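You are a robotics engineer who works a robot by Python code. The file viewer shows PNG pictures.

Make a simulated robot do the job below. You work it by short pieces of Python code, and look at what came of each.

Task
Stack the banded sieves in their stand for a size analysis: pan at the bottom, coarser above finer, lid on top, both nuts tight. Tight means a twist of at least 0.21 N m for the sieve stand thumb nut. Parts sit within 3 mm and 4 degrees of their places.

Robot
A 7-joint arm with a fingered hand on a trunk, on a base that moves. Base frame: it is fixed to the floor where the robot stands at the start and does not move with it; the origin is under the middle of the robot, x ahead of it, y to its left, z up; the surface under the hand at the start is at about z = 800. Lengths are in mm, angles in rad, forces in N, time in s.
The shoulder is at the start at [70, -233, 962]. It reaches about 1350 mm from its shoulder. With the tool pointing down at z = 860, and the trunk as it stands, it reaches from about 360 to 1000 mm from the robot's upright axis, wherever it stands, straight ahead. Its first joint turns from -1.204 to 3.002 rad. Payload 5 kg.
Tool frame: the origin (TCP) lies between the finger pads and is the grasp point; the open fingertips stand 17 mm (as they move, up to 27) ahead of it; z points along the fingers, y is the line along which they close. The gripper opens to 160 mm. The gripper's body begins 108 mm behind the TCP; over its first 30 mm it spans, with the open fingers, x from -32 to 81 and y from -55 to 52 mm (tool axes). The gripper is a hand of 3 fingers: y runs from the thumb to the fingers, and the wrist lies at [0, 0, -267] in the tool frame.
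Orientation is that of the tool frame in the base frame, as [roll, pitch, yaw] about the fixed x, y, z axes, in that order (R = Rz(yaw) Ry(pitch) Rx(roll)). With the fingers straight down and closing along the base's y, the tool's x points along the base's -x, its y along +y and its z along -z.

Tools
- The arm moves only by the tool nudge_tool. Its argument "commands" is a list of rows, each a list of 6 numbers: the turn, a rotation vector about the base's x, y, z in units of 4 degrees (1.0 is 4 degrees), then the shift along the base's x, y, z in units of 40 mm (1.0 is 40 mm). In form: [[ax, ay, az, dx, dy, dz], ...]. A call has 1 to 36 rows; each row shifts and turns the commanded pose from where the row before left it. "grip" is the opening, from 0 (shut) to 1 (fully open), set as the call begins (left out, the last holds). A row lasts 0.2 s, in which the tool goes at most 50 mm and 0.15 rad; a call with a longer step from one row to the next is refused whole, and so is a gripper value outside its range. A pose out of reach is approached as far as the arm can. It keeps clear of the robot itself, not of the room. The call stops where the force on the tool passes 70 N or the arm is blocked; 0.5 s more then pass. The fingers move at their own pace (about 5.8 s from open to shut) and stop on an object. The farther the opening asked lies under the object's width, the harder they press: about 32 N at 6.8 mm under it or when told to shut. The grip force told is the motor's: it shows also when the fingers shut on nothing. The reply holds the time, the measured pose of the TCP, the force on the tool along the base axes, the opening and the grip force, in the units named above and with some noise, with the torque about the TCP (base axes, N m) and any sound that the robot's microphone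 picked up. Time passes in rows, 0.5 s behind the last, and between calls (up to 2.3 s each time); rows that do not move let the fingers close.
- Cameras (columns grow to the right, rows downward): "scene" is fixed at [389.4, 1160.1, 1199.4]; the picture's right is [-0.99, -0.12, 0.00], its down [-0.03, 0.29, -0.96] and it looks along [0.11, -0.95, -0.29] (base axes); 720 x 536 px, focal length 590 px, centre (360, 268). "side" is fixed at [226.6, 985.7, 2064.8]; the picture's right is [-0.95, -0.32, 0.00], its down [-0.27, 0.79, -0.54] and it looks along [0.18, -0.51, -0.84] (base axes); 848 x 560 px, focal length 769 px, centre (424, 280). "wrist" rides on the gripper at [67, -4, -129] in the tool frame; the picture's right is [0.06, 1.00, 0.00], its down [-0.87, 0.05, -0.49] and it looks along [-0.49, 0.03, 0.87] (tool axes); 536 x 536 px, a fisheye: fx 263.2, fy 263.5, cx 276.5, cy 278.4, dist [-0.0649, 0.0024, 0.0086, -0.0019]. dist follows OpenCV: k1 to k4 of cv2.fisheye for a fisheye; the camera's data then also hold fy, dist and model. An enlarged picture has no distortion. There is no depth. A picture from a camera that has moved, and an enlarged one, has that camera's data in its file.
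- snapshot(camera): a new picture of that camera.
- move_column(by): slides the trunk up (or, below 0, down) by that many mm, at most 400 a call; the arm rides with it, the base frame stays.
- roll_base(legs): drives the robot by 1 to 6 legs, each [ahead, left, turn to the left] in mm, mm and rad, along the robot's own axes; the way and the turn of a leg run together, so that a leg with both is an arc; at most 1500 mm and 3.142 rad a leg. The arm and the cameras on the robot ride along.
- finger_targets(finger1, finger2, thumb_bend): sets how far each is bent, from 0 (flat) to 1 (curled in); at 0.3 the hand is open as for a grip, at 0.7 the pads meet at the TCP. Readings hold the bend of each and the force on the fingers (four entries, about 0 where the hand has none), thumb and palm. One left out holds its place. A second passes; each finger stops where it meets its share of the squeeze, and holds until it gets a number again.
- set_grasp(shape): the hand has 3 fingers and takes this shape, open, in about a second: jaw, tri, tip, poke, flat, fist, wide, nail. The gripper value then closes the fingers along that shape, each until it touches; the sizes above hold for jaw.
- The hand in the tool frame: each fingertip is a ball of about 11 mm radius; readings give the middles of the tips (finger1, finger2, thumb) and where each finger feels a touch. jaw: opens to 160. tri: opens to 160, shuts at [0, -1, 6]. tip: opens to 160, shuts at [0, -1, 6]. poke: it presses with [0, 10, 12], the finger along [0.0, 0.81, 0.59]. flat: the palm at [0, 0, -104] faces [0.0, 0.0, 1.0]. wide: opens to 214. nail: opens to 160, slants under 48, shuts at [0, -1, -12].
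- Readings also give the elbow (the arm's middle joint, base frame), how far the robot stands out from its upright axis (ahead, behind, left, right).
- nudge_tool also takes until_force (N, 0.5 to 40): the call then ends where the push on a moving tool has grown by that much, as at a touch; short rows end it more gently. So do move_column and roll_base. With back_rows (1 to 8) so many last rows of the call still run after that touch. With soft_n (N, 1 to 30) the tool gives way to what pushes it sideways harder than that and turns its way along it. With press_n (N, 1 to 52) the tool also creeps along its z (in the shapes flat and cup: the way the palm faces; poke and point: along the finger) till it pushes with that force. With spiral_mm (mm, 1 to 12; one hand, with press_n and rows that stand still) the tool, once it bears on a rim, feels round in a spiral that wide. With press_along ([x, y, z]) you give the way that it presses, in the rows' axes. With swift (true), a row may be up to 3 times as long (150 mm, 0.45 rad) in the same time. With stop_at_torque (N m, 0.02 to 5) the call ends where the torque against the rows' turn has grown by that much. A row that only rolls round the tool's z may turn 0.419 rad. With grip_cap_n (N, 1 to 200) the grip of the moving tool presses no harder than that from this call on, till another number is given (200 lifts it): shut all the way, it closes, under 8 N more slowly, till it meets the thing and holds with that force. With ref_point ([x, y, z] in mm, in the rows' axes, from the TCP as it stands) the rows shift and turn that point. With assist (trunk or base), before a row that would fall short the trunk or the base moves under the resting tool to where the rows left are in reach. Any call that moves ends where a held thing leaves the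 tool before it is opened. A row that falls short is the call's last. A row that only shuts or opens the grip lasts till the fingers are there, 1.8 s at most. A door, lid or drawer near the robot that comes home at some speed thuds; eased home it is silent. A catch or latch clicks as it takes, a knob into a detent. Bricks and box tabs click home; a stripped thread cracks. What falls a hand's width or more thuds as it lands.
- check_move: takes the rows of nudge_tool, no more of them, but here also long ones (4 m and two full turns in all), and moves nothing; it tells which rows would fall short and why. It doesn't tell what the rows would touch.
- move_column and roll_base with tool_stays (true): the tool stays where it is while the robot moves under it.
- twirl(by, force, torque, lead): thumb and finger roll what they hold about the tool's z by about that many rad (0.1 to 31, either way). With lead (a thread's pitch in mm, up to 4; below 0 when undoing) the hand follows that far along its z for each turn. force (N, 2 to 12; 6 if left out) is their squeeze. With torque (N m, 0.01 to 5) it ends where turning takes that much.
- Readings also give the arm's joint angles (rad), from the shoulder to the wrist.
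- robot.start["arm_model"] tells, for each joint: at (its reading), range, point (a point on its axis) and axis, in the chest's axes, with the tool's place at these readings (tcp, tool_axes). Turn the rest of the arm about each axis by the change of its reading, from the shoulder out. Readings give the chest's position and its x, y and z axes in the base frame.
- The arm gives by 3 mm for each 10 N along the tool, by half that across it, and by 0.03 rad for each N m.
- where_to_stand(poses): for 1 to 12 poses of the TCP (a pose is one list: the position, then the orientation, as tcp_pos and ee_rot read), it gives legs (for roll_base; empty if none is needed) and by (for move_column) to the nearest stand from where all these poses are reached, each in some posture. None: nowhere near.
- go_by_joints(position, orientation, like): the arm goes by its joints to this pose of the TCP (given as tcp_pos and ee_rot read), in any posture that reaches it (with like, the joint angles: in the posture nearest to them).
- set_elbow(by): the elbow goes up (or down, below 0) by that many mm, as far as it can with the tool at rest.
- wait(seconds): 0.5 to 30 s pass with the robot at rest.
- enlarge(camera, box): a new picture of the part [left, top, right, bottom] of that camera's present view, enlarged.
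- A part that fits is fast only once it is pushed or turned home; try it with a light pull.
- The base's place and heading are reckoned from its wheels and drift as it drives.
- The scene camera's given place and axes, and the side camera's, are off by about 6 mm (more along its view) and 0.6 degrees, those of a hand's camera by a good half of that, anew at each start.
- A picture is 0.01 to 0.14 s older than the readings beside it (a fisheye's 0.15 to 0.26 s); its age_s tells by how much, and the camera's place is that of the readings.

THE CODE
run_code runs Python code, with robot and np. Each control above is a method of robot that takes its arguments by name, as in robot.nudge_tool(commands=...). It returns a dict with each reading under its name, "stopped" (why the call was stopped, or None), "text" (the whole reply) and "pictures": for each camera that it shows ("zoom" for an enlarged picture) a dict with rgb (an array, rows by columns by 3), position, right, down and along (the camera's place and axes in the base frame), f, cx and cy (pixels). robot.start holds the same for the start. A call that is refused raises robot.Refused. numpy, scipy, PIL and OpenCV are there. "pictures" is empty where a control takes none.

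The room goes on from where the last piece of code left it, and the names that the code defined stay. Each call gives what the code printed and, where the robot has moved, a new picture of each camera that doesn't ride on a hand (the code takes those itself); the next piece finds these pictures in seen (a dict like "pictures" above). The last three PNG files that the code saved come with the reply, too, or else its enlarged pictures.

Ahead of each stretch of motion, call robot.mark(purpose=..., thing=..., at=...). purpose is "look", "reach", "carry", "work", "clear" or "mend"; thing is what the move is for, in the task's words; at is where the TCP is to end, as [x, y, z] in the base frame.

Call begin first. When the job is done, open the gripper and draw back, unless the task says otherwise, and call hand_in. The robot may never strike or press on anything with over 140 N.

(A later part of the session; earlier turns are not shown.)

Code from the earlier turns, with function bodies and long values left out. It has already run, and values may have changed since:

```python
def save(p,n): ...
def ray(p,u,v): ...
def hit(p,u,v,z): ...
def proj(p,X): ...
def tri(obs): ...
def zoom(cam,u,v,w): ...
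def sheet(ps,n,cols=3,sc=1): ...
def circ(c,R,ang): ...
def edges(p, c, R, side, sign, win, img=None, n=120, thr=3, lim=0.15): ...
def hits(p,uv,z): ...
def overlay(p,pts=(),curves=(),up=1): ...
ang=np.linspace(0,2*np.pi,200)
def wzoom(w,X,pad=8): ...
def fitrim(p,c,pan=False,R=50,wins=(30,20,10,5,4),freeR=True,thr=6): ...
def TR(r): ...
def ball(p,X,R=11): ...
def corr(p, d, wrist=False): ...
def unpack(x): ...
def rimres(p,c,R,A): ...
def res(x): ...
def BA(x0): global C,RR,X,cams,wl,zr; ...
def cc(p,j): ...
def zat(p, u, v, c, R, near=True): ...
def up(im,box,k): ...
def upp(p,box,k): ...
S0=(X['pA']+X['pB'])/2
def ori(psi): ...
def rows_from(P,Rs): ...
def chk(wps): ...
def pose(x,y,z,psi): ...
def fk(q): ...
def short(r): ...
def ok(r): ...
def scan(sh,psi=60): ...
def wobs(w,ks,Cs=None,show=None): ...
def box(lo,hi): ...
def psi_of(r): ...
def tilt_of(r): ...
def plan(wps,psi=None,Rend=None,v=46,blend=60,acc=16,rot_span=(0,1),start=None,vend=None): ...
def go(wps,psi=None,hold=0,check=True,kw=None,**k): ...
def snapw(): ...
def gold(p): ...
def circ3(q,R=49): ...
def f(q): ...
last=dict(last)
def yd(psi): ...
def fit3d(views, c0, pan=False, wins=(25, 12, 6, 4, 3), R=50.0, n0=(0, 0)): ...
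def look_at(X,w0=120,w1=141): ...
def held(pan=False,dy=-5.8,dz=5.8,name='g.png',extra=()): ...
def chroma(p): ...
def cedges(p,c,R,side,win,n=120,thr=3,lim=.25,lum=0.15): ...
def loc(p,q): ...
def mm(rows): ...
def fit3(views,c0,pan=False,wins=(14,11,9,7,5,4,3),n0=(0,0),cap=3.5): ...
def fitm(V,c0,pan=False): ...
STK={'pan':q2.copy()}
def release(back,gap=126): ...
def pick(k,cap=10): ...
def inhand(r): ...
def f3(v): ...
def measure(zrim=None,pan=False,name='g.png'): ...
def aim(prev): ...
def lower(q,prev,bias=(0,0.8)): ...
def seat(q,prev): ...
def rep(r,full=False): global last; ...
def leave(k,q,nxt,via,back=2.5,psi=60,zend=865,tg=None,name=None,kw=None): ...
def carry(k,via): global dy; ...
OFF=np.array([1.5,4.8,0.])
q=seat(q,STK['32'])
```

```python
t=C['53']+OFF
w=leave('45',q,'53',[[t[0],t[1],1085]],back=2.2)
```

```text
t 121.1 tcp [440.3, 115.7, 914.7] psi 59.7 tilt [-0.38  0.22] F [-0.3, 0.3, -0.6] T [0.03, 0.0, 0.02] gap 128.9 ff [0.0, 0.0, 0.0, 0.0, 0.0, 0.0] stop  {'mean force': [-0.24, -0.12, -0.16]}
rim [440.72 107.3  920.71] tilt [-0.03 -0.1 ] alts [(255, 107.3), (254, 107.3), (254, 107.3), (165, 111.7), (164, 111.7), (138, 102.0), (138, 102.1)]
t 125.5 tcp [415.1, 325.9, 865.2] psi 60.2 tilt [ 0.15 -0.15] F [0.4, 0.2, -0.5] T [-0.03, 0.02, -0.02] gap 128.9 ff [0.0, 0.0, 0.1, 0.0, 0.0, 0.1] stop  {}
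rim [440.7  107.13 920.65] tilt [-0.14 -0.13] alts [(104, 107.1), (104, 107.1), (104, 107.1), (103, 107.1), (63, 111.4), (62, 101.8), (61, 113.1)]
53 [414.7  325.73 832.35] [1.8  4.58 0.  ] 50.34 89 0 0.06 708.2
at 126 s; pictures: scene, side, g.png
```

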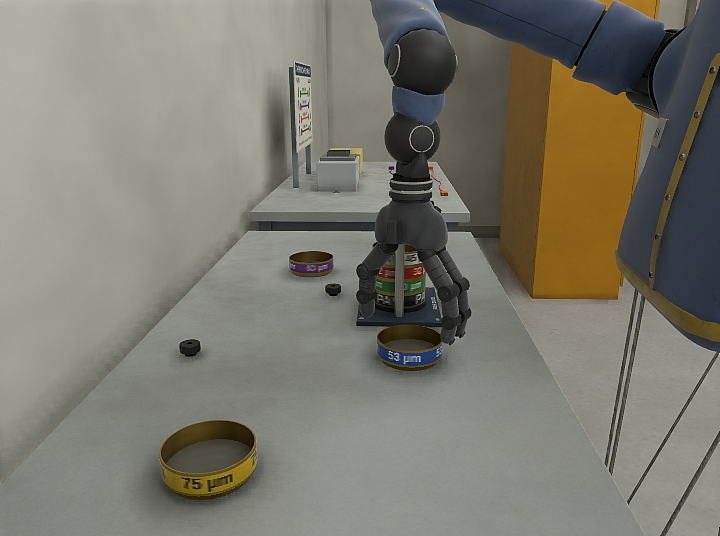

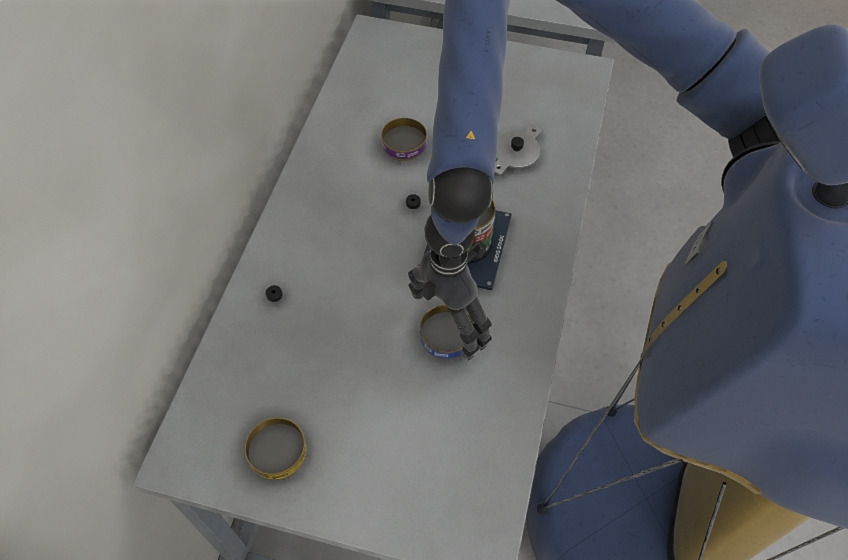

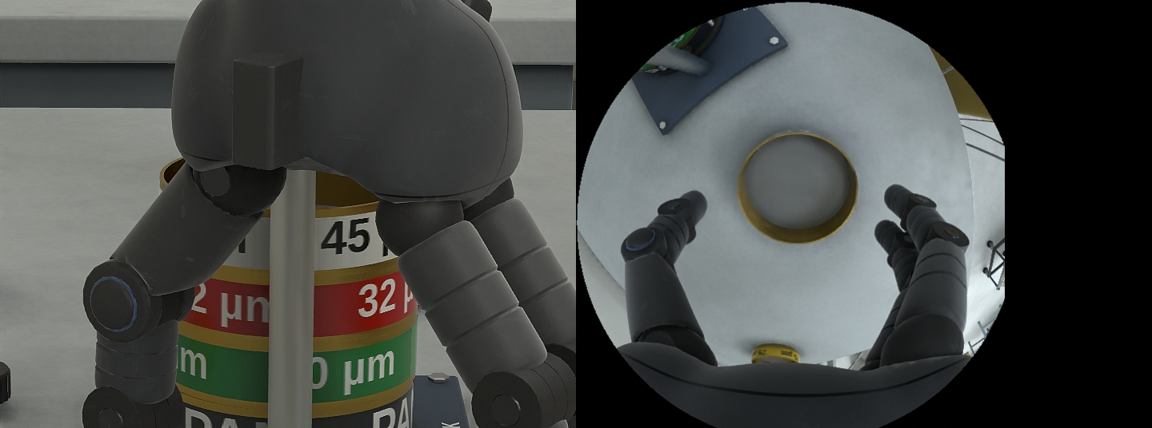

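```python
q=carry('53',[[416,315,1090]])
q=lower(q,STK['45'],bias=(0,0.3));q=seat(q,STK['45'])
```

```text
t 127.7 tcp [413.9, 324.0, 827.6] psi 60.2 tilt [ 0.15 -0.15] F [-0.2, 0.8, -0.6] T [-0.03, 0.02, 0.02] gap 128.9 ff [0.0, 0.0, 0.1, 0.1, 0.0, 0.1] stop  {}
t 129.3 tcp [413.8, 324.2, 827.8] psi 60.2 tilt [ 0.15 -0.15] F [-0.3, 0.1, -0.7] T [-0.04, -0.01, -0.02] gap 90.6 ff [5.0, 4.5, 0.0, 0.1, 9.3, 0.0] stop  {'mean force': [-0.44, 0.08, -0.04]}
t 132.4 tcp [440.3, 117.1, 1072.1] psi 59.9 tilt [-0.15  0.15] F [-0.1, -0.5, -1.5] T [-0.03, -0.02, -0.03] gap 90.3 ff [4.6, 4.7, 0.1, 0.0, 9.3, 0.1] stop  {}
rim [ 444.    111.28 1077.  ] tilt [-0.03 -0.98] alts [(256, 111.3), (255, 111.3), (254, 111.3), (177, 106.1), (174, 106.1), (155, 115.6), (153, 115.6)]
   tcp-rim [-3.7   5.82 -4.9 ] rel.exp [ 1.49  1.14 -0.58]
Traceback (most recent call last):
  File "code35", line 2, in <module>
    q=carry('53',[[416,315,1090]])
  File "code30", line 24, in carry
    q=measure();assert np.abs(np.degrees(q[3:])).max()<2.5 and np.linalg.norm(q[:2]-S0[:2])<5
                       ^^^^^^^^^^^^^^^^^^^^^^^^^^^^^^^^^^^^^^^^^^^^^^^^^^^^^^^^^^^^^^^^^^^^^^
AssertionError
at 132 s; pictures: scene, side, g.png
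```

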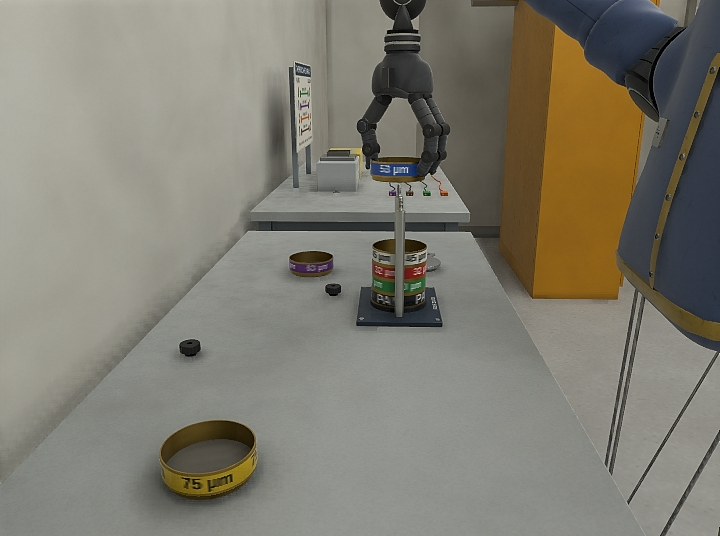

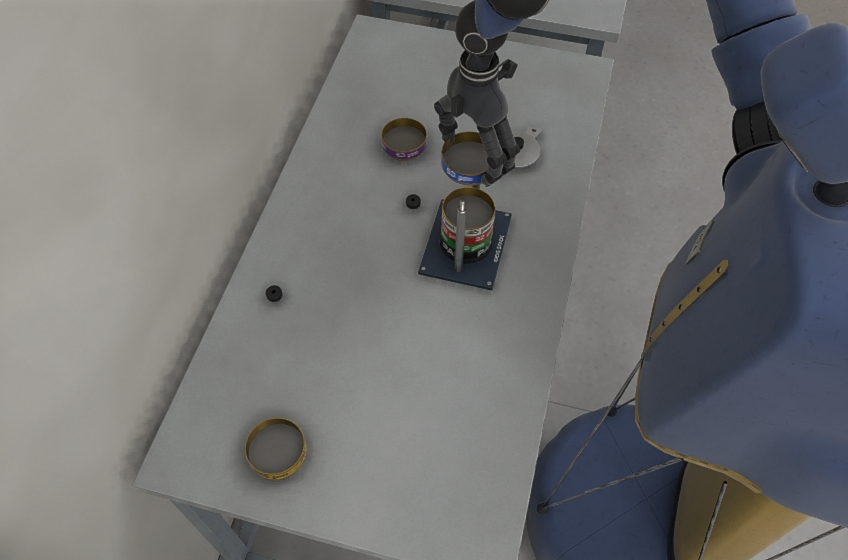

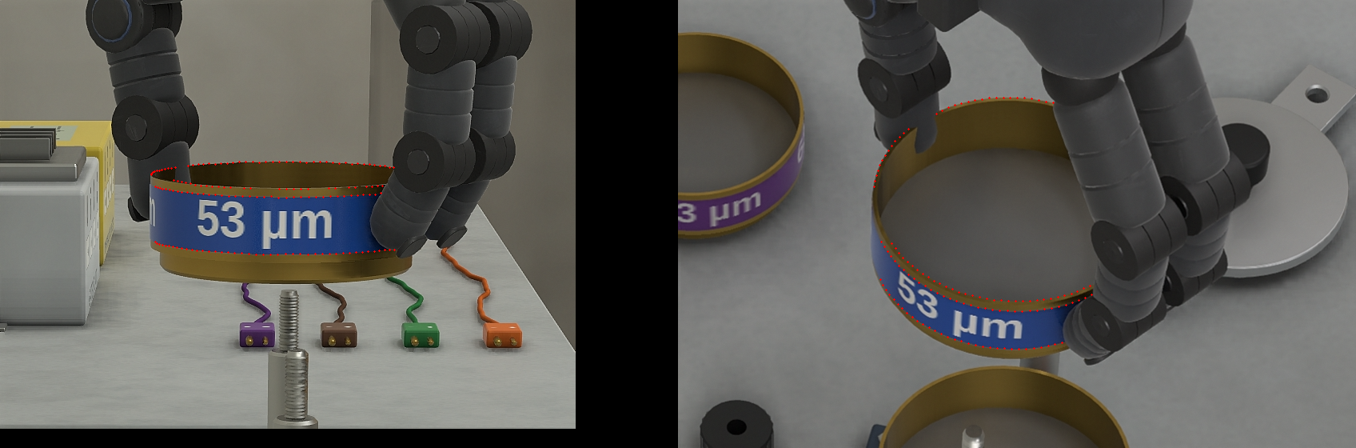

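```python
q=measure()
q=lower(q,STK['45'],bias=(0,0));q=seat(q,STK['45'])
```

```text
rim [ 444.01  111.28 1077.  ] tilt [-0.02 -0.98] alts [(256, 111.3), (255, 111.3), (254, 111.3), (175, 106.1), (174, 106.1), (155, 115.6), (154, 115.6)]
   tcp-rim [-3.71  5.82 -4.9 ] rel.exp [ 1.5   1.15 -0.58]
t 137.5 tcp [438.2, 111.2, 956.1] psi 59.9 tilt [-0.11 -0.  ] F [-0.3, 0.1, -2.2] T [-0.03, 0.0, 0.03] gap 90.3 ff [4.9, 5.0, 0.1, 0.1, 9.5, 0.0] stop  {}
rim [440.71 106.24 960.88] tilt [-0.03 -0.9 ] alts [(215, 106.2), (215, 106.2), (215, 106.2), (136, 101.0), (136, 100.9), (126, 110.5), (126, 110.4)]
   tcp-rim [-2.51  4.96 -4.78] rel.exp [ 0.31  1.98 -0.71]
corr [0.49 0.12] h 14.237731185655775
t 140.4 tcp [437.6, 109.1, 942.9] psi 59.9 tilt [ 0.03 -0.02] F [-0.5, -0.5, -0.7] T [-0.04, -0.02, 0.01] gap 90.3 ff [5.2, 5.0, 0.1, 0.0, 10.2, 0.0] stop stopped in row 12: the force on the tool changed by as much as was ask {}
rim [440.79 105.41 946.79] tilt [ 0.03 -0.22] alts [(215, 105.4), (213, 105.4), (211, 105.4), (137, 110.9), (135, 100.2), (134, 110.9), (133, 100.2)]
   tcp-rim [-3.19  3.69 -3.89] rel.exp [ 1.    3.25 -1.61]
   above seat 0.15
at 140 s; pictures: scene, side, g.png
```

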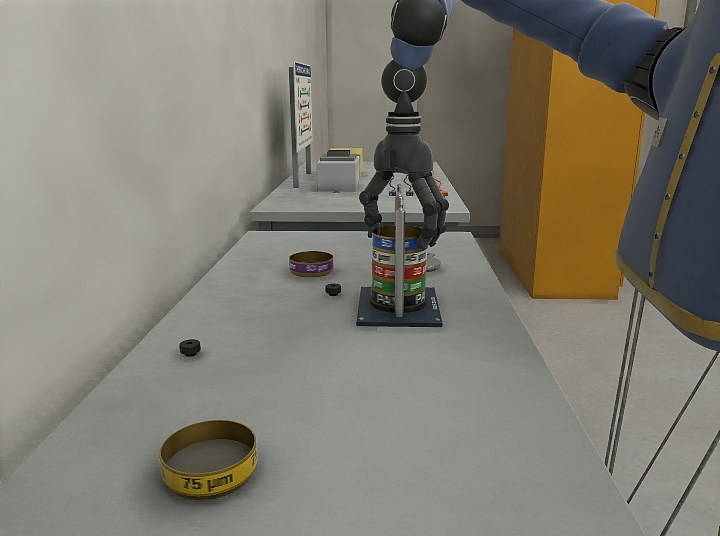

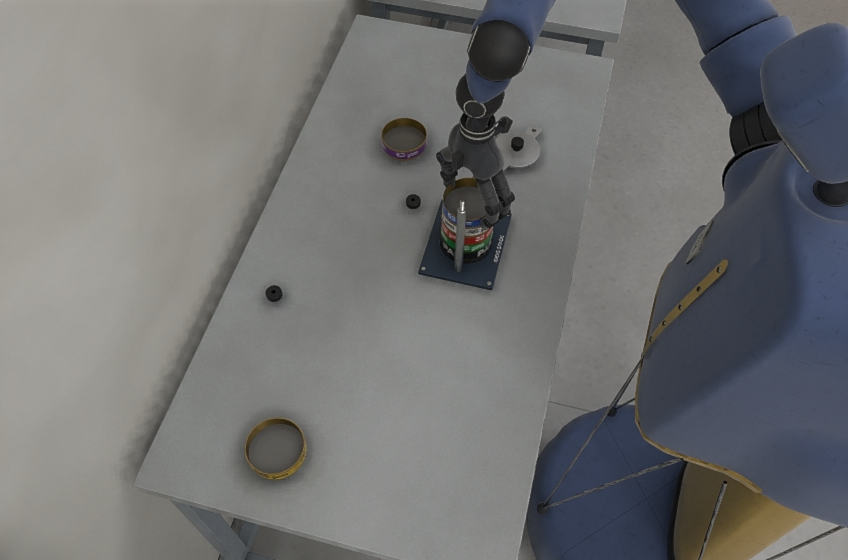

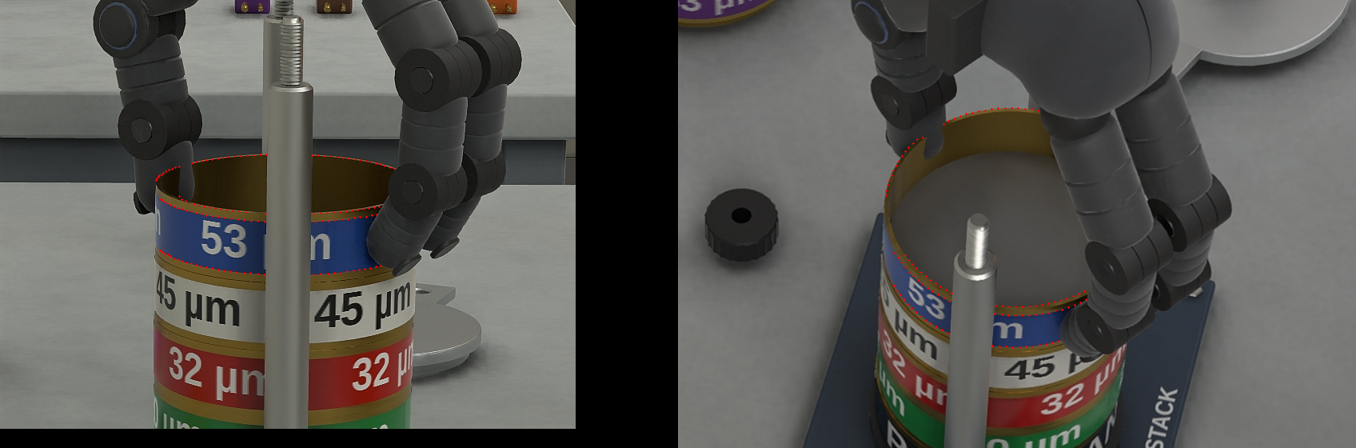

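```python
def release(back,gap=126):
    d=-back*yd(psi_of(last));c=np.r_[S0[:2]-q[:2],0]
    return rep(robot.nudge_tool(commands=mm([d*.3+c,d*.3,d*.25,d*.15,[0,0,0],[0,0,0]]),grip=gap/160))
w=leave('53',q,'63',[[590,-40,1065]],back=1.8)
```

```text
t 141.9 tcp [439.4, 111.5, 942.6] psi 59.9 tilt [-0.08  0.05] F [-1.3, -0.1, -0.4] T [0.0, -0.01, 0.0] gap 130.7 ff [0.1, 0.0, 0.0, 0.0, 0.1, 0.0] stop  {'mean force': [-0.02, 0.56, 0.07]}
rim [441.76 106.5  946.7 ] tilt [-0.01 -0.1 ] alts [(249, 106.5), (248, 106.5), (246, 106.5), (150, 101.2), (145, 101.3), (141, 110.6), (135, 111.0)]
t 146.3 tcp [651.4, -102.6, 864.2] psi 59.9 tilt [-0.08  0.05] F [-0.9, 0.5, 1.6] T [-0.03, -0.01, 0.0] gap 130.6 ff [0.0, 0.0, 0.1, 0.0, 0.1, 0.0] stop  {}
rim [441.78 106.48 946.71] tilt [-0.   -0.09] alts [(285, 106.5), (285, 106.5), (285, 106.5), (146, 111.6), (145, 101.2), (144, 101.6), (140, 110.8)]
63 [ 652.12 -101.66  832.35] [2.18 5.92 0.  ] 50.07 88 0 0.0 693.3
at 146 s; pictures: scene, side, g.png
```

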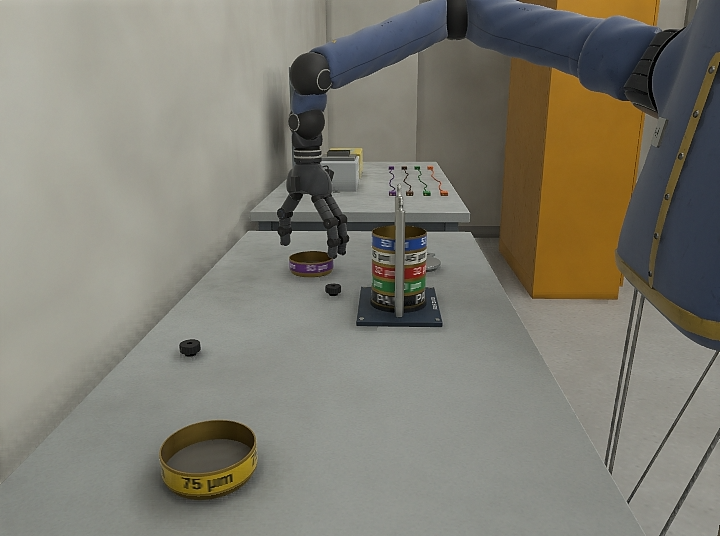

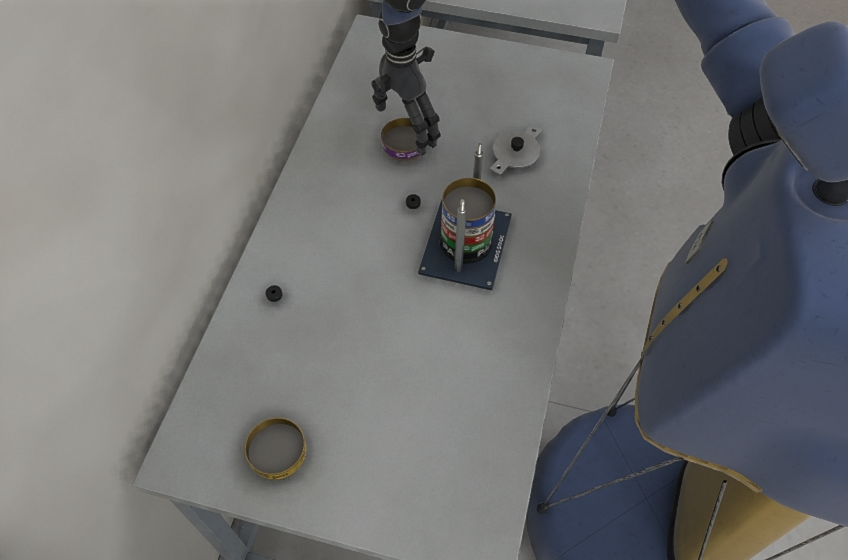

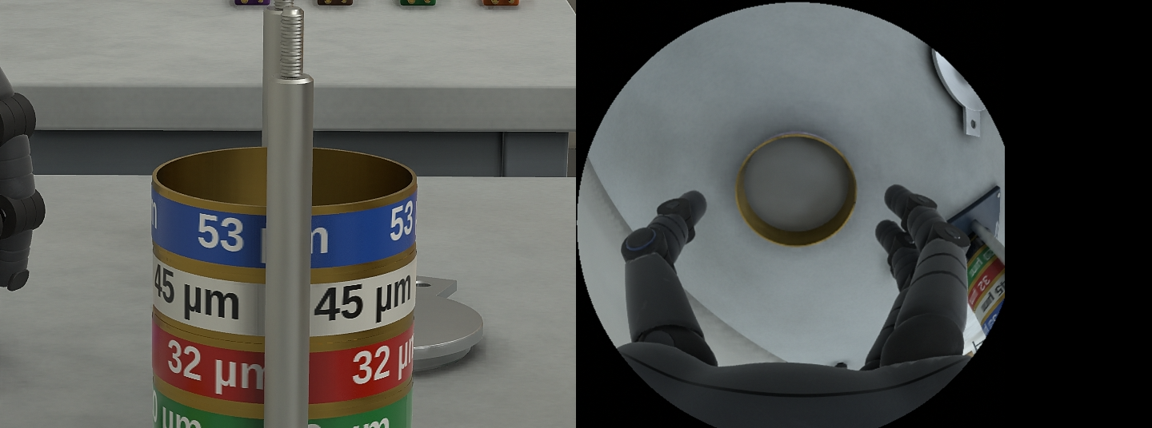

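```python
OFF=np.array([1.8,5.2,0.])
q=carry('63',[[585,-30,1085]])
q=lower(q,STK['53'],bias=(0,0.2));q=seat(q,STK['53'])
```

```text
t 148.3 tcp [650.9, -102.3, 827.8] psi 59.9 tilt [-0.08  0.05] F [-1.3, 0.2, -0.2] T [-0.04, -0.06, 0.03] gap 130.6 ff [0.0, 0.0, 0.1, 0.0, 0.0, 0.0] stop  {}
t 149.8 tcp [650.8, -102.4, 828.0] psi 59.9 tilt [ 0.03 -0.02] F [-0.2, -0.1, 0.1] T [-0.04, -0.04, 0.04] gap 90.0 ff [4.3, 4.4, 0.1, 0.0, 8.8, 0.0] stop  {'mean force': [-0.16, 0.11, 0.19]}
t 153.1 tcp [439.4, 114.6, 1072.3] psi 60.4 tilt [ 0.03 -0.02] F [0.8, -0.1, -1.3] T [0.01, 0.03, 0.01] gap 89.4 ff [5.2, 5.3, 0.0, 0.0, 10.8, 0.0] stop  {}
rim [ 442.91  108.65 1076.02] tilt [ 0.11 -0.03] alts [(243, 108.7), (242, 108.7), (242, 108.7), (169, 103.5), (168, 103.5), (153, 112.8), (146, 112.8)]
   tcp-rim [-3.51  5.95 -3.72] rel.exp [ 0.77  1.83 -1.79]
t 157.0 tcp [437.8, 113.4, 984.0] psi 60.4 tilt [-0.08  0.05] F [0.0, -0.9, -1.6] T [-0.05, 0.0, 0.01] gap 89.4 ff [5.2, 5.4, 0.0, 0.0, 10.8, 0.0] stop  {}
rim [441.16 106.42 987.05] tilt [ 0.3  -0.12] alts [(225, 106.4), (225, 106.4), (225, 106.4), (140, 101.1), (140, 101.1), (132, 110.5), (130, 110.5)]
   tcp-rim [-3.36  6.98 -3.05] rel.exp [ 0.61  0.81 -2.44]
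corr [0.27 0.31] h 14.336092277514354
t 160.1 tcp [437.1, 113.3, 968.5] psi 60.4 tilt [ 0.03 -0.02] F [-1.0, -0.3, -0.1] T [0.01, 0.01, 0.02] gap 89.2 ff [5.4, 5.5, 0.1, 0.0, 11.2, 0.1] stop stopped in row 13: the force on the tool changed by as much as was ask {}
rim [441.55 106.93 972.87] tilt [ 0.09 -0.14] alts [(216, 106.9), (215, 106.9), (214, 106.9), (135, 101.6), (134, 101.6), (128, 112.1), (124, 112.1)]
   tcp-rim [-4.45  6.37 -4.37] rel.exp [ 1.71  1.42 -1.13]
   above seat 0.16
at 160 s; pictures: scene, side, g.png
```

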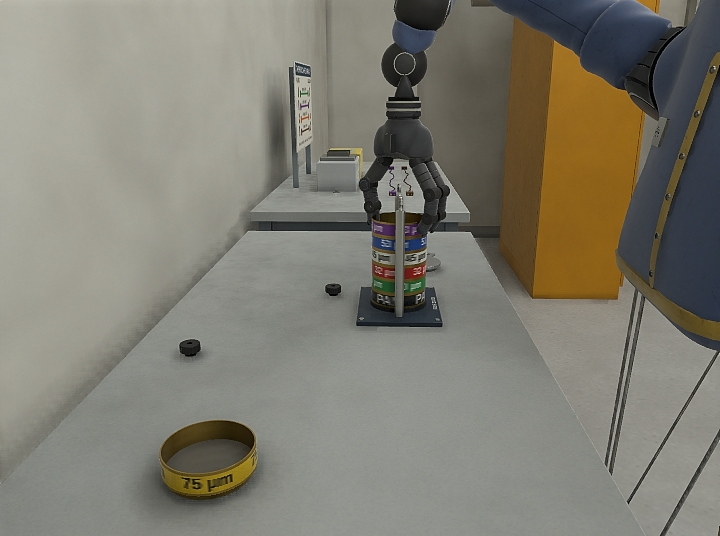

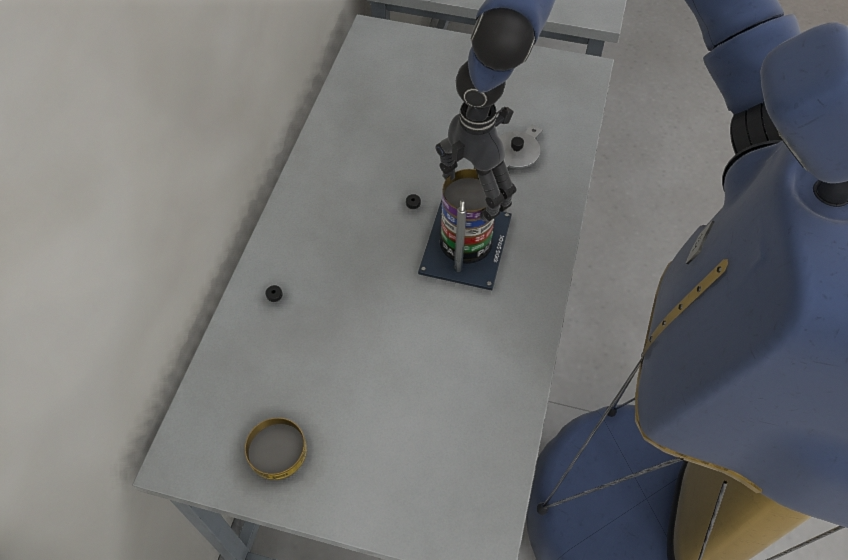

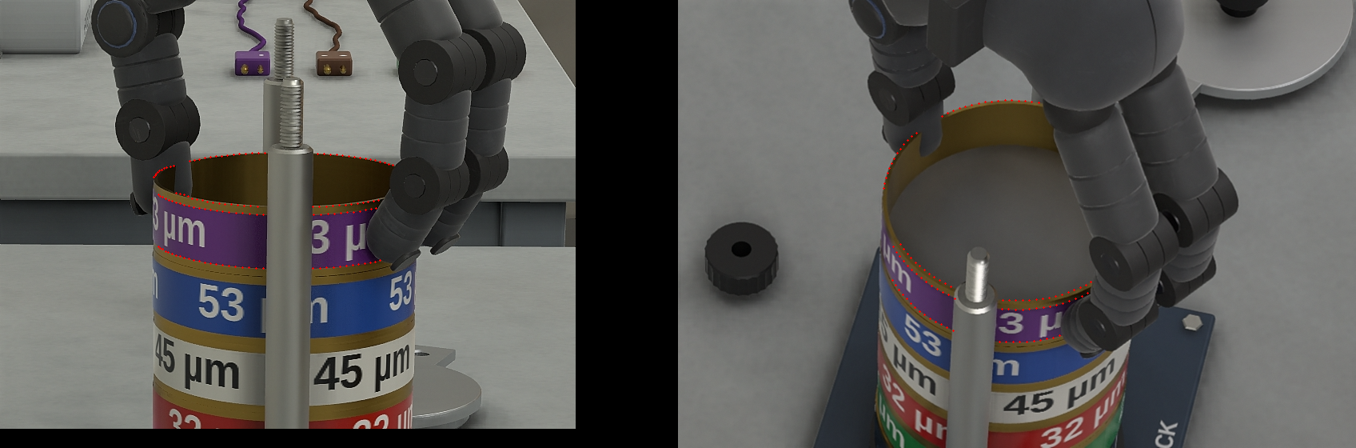

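```python
w=leave('63',q,'75',[[500,290,1070]],back=1.8)
```

```text
t 162.6 tcp [438.0, 112.1, 968.4] psi 60.4 tilt [-0.02  0.14] F [-0.4, -0.9, 0.6] T [0.03, 0.0, 0.01] gap 128.4 ff [0.0, 0.0, 0.0, 0.1, 0.0, 0.0] stop  {'mean force': [-0.15, -0.16, 0.31]}
rim [441.45 106.92 972.75] tilt [-0.01 -0.09] alts [(257, 106.9), (254, 106.9), (253, 106.9), (162, 112.2), (157, 112.1), (148, 101.4), (141, 101.5)]
t 168.7 tcp [619.3, 635.4, 866.8] psi 59.7 tilt [ 0.12 -0.2 ] F [0.0, 1.3, -1.2] T [-0.02, 0.0, 0.02] gap 128.4 ff [0.0, 0.0, 0.0, 0.1, 0.0, 0.0] stop  {}
rim [441.46 106.89 972.77] tilt [-0.01 -0.06] alts [(289, 106.9), (289, 106.9), (288, 106.9), (160, 112.2), (151, 112.2), (145, 101.7), (140, 101.5)]
75 [619.01 634.26 832.35] [2.14 5.18 0.  ] 50.6 89 0 0.05 699.4
at 169 s; pictures: scene, side, g.png
```

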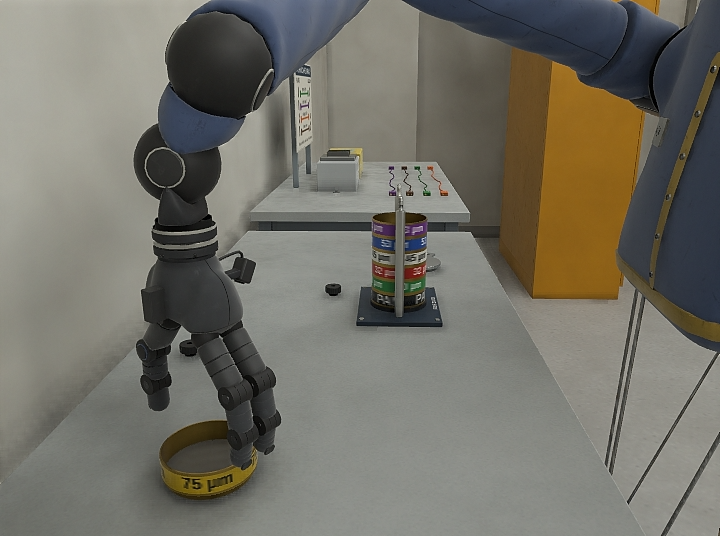

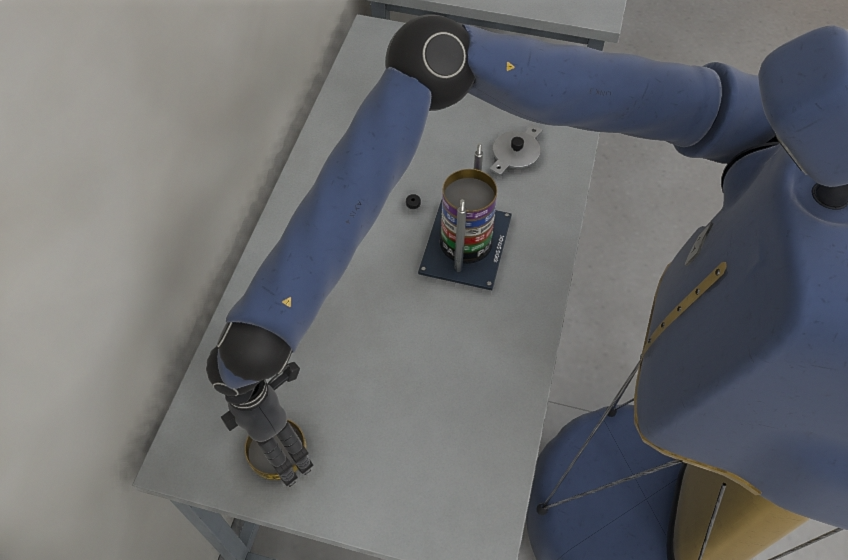

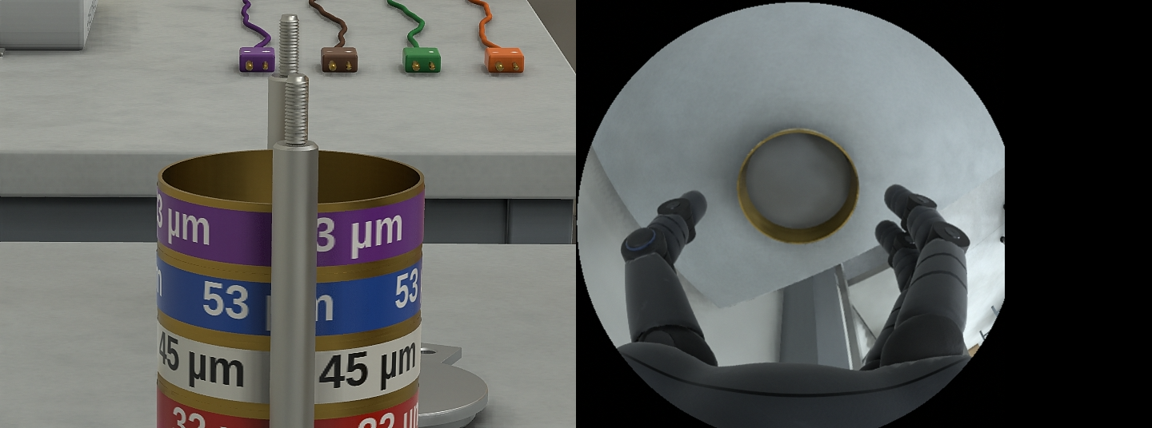

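```python
q=carry('75',[[500,290,1085]])
q=lower(q,STK['63'],bias=(0,0.2));q=seat(q,STK['63'])
```

```text
t 170.9 tcp [617.4, 633.6, 823.6] psi 59.7 tilt [ 0.09 -0.25] F [0.0, -0.2, 0.5] T [-0.03, -0.04, 0.04] gap 128.4 ff [0.1, 0.1, 0.0, 0.0, 0.1, 0.0] stop  {}
t 172.5 tcp [617.3, 633.5, 823.9] psi 59.7 tilt [ 0.22 -0.26] F [-0.4, -0.4, 0.3] T [0.01, -0.01, 0.01] gap 90.2 ff [5.2, 5.4, 0.1, 0.1, 10.2, 0.0] stop  {'mean force': [-0.33, -0.12, 0.02]}
t 177.2 tcp [441.9, 113.3, 1073.7] psi 59.7 tilt [0.09 0.34] F [0.2, -0.4, -1.4] T [-0.01, -0.01, 0.0] gap 89.8 ff [5.2, 5.5, 0.0, 0.1, 10.4, 0.1] stop  {}
rim [ 444.34  107.18 1080.37] tilt [ 0.15 -0.65] alts [(233, 107.2), (230, 107.2), (229, 107.2), (163, 102.0), (161, 102.0), (151, 111.5), (149, 111.5)]
   tcp-rim [-2.44  6.12 -6.67] rel.exp [0.17 1.49 1.18]
t 180.2 tcp [438.7, 115.4, 1005.9] psi 59.7 tilt [0.09 0.34] F [0.3, -0.8, -2.1] T [0.01, 0.01, 0.02] gap 89.8 ff [5.2, 5.5, 0.1, 0.1, 10.4, 0.0] stop  {}
rim [ 441.01  107.73 1014.18] tilt [ 0.16 -0.63] alts [(229, 107.7), (229, 107.7), (227, 107.7), (162, 102.4), (152, 102.4), (131, 111.9), (128, 111.9)]
   tcp-rim [-2.31  7.67 -8.28] rel.exp [ 0.03 -0.06  2.78]
corr [ 0.31 -1.24] h 15.408633738648518
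t 183.2 tcp [437.0, 113.5, 990.8] psi 59.7 tilt [0.09 0.34] F [0.0, 0.3, -1.0] T [-0.02, -0.04, 0.0] gap 89.6 ff [5.5, 5.3, 0.0, 0.0, 10.6, 0.0] stop stopped in row 12: the force on the tool changed by as much as was ask {}
rim [440.16 106.12 999.2 ] tilt [ 0.22 -0.34] alts [(212, 106.1), (212, 106.1), (210, 106.1), (144, 100.8), (140, 100.8), (139, 111.8), (131, 111.7)]
   tcp-rim [-3.16  7.38 -8.4 ] rel.exp [0.89 0.24 2.91]
   above seat 0.43
at 183 s; pictures: scene, side, g.png
```

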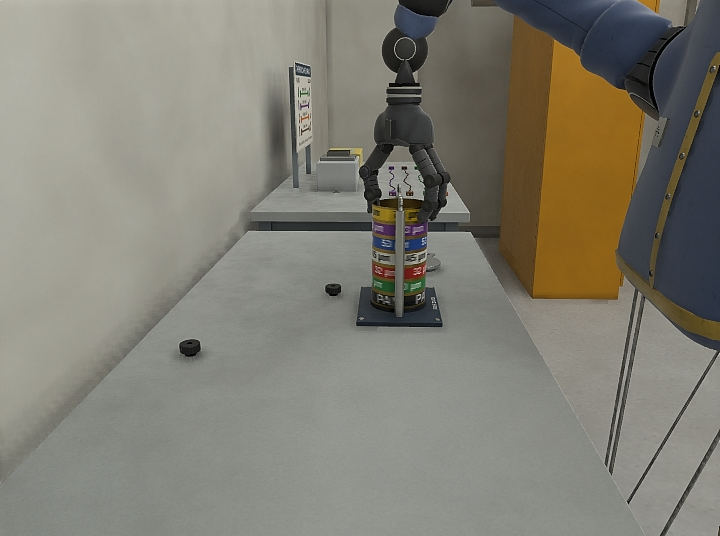

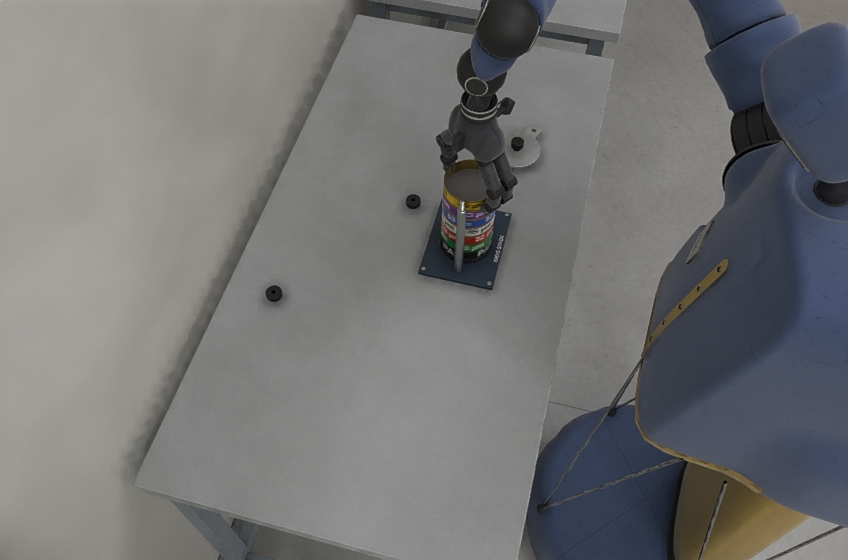

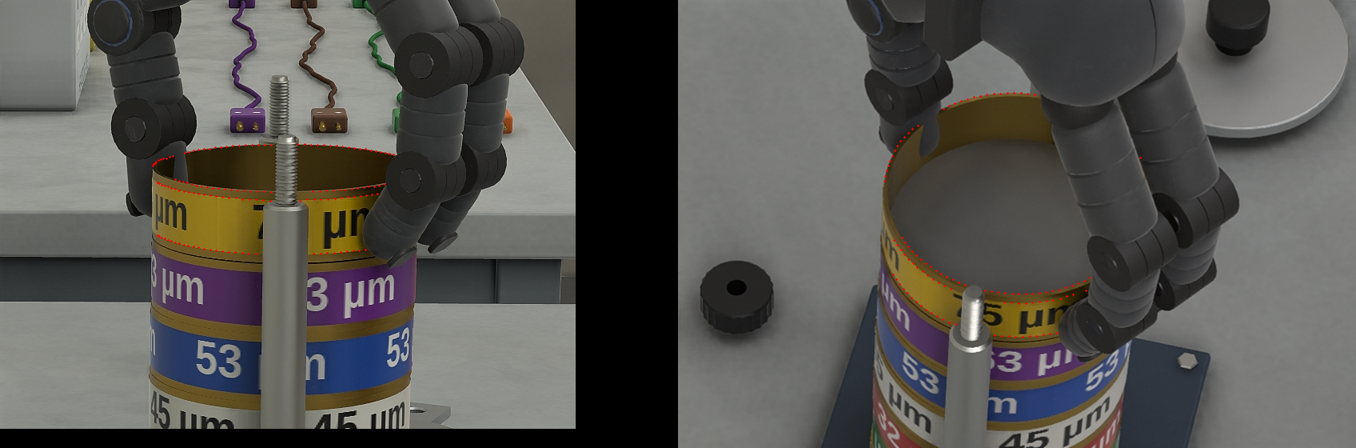

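```python
P=np.array(last['tcp_pos'])
robot.mark(purpose='clear',thing='75 µm sieve',at=f3([P[0]+2,P[1],1062]))
r=release(1.8,126)
V=look_at(q[:3]-[0,0,15]);q2,PTS=fitm(V,q[:3])
assert max(r['finger forces'])<.5 and abs(q2[2]-998.8)<.6
P=np.array(last['tcp_pos'])
r=go([[P[0],P[1],1062]],None,v=30,acc=9,vend=20)
KN=np.array([410.2,-164.3,836.3]);tg=KN+OFF
robot.mark(purpose='reach',thing='lid',at=f3([tg[0],tg[1],835.5]))
r=go([[tg[0]+3,tg[1]+20,1068],[tg[0],tg[1],930],[tg[0],tg[1],872]],71,blend=[70,40],acc=14,hold=1,kw=dict(grip=58/160))
V=look_at(q[:3]-[0,0,15]);STK['75'],PTS=fitm(V,q2[:3])
w=snapw();wl_=cc(wzoom(cc(w,2),circ([tg[0],tg[1],813],85,ang),3),2)
HL=np.array([[432.29,-100.02,813.37],[388.19,-228.85,813.37]])
sheet([V[0],overlay(wl_,[],[circ(h+OFF,5.5,ang) for h in HL]+[circ(KN+OFF,14,ang)])],'g.png',2,1.3)
```

```text
t 184.7 tcp [440.5, 114.0, 989.6] psi 59.7 tilt [0.09 0.34] F [0.8, 0.8, 0.1] T [-0.01, 0.01, -0.03] gap 125.6 ff [0.0, 0.0, 0.1, 0.0, 0.1, 0.0] stop  {'mean force': [-0.36, -0.31, -0.04]}
rim [441.52 107.04 998.8 ] tilt [ 0.01 -0.03] alts [(236, 107.0), (236, 107.0), (231, 107.1), (147, 101.7), (147, 101.6), (135, 111.5), (134, 111.5)]
t 185.9 tcp [441.2, 116.3, 1061.2] psi 59.9 tilt [0.02 0.32] F [-0.5, 0.4, 0.0] T [-0.01, -0.03, 0.03] gap 125.7 ff [0.0, 0.1, 0.1, 0.0, 0.0, 0.1] stop  {}
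t 188.9 tcp [411.2, -160.0, 871.8] psi 71.3 tilt [-0.32  0.05] F [-0.1, 0.3, -0.2] T [0.01, 0.0, 0.01] gap 58.2 ff [0.0, 0.0, 0.0, 0.1, 0.0, 0.1] stop  {}
rim [441.61 107.01 998.84] tilt [ 0.02 -0.01] alts [(299, 107.0), (298, 107.0), (298, 107.0), (166, 101.8), (157, 101.8), (144, 111.0), (139, 111.8)]
at 189 s; pictures: scene, side, g.png
```

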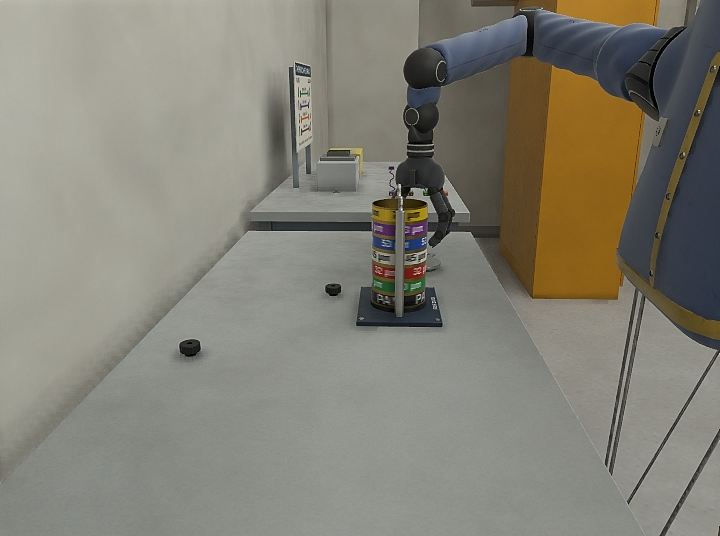

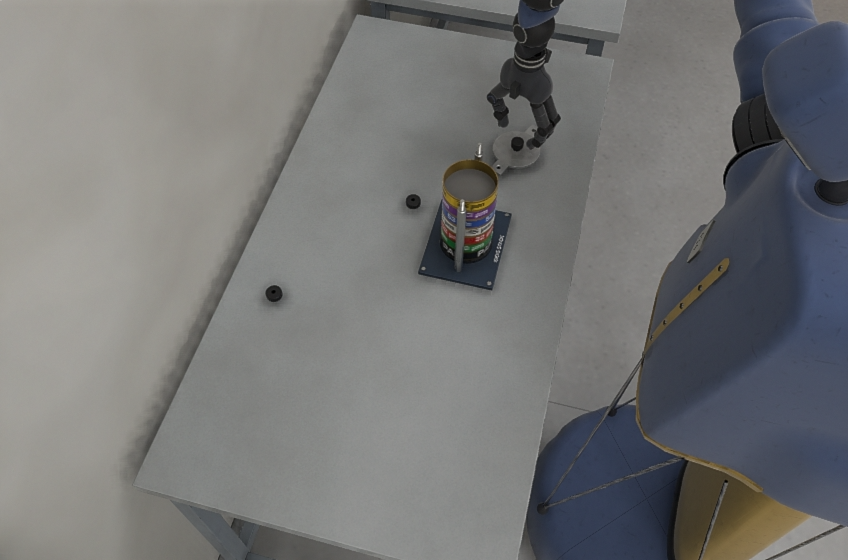

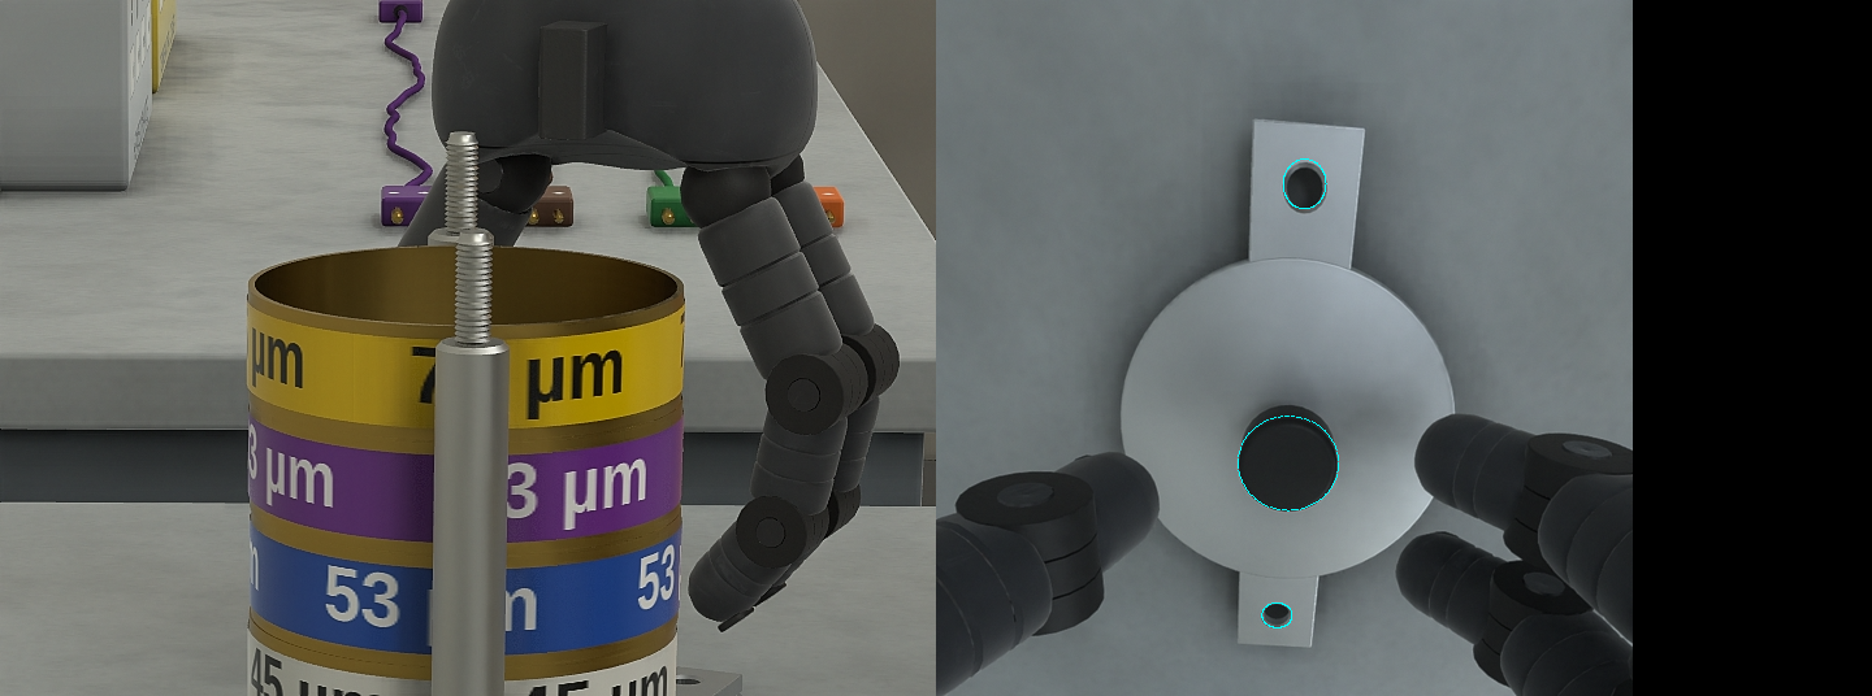

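```python
r=go([[tg[0],tg[1],835.3]],None,v=5,acc=5,kw=dict(until_force=2))
assert r['stopped'] is None and max(r['finger forces'])<0.5
r=rep(robot.nudge_tool(commands=[[0]*6],grip=0,grip_cap_n=18));print(r['fingertips'],r.get('touch'))
w=snapw();wl_=cc(wzoom(cc(w,2),circ([tg[0],tg[1],813],85,ang),3),2)
V=look_at(KN)
sheet([V[1],overlay(wl_,[],[circ(h+OFF,5.5,ang) for h in HL]+[circ(KN+OFF,14,ang)])],'g.png',2,1.3)
```

```text
t 191.0 tcp [412.0, -161.4, 836.3] psi 71.3 tilt [-0.29  0.16] F [0.5, 0.2, 0.3] T [0.03, 0.01, 0.0] gap 58.2 ff [0.0, 0.0, 0.0, 0.0, 0.1, 0.1] stop  {}
t 194.3 tcp [413.1, -160.5, 837.2] psi 71.3 tilt [-0.29  0.16] F [0.0, -1.1, -0.3] T [-0.01, 0.0, 0.02] gap 18.4 ff [4.5, 5.5, 0.0, 0.1, 9.3, 0.0] stop  {'mean force': [0.03, 0.08, 0.19]}
[[14.8, 15.3, 6.1], [-14.7, 18.9, 6.1], [-0.1, -21.4, 4.1]] [[8.8, 9.6, 5.0], [-10.7, 11.8, 6.4], [-1.9, -11.7, 4.6]]
at 194 s; pictures: scene, side
```

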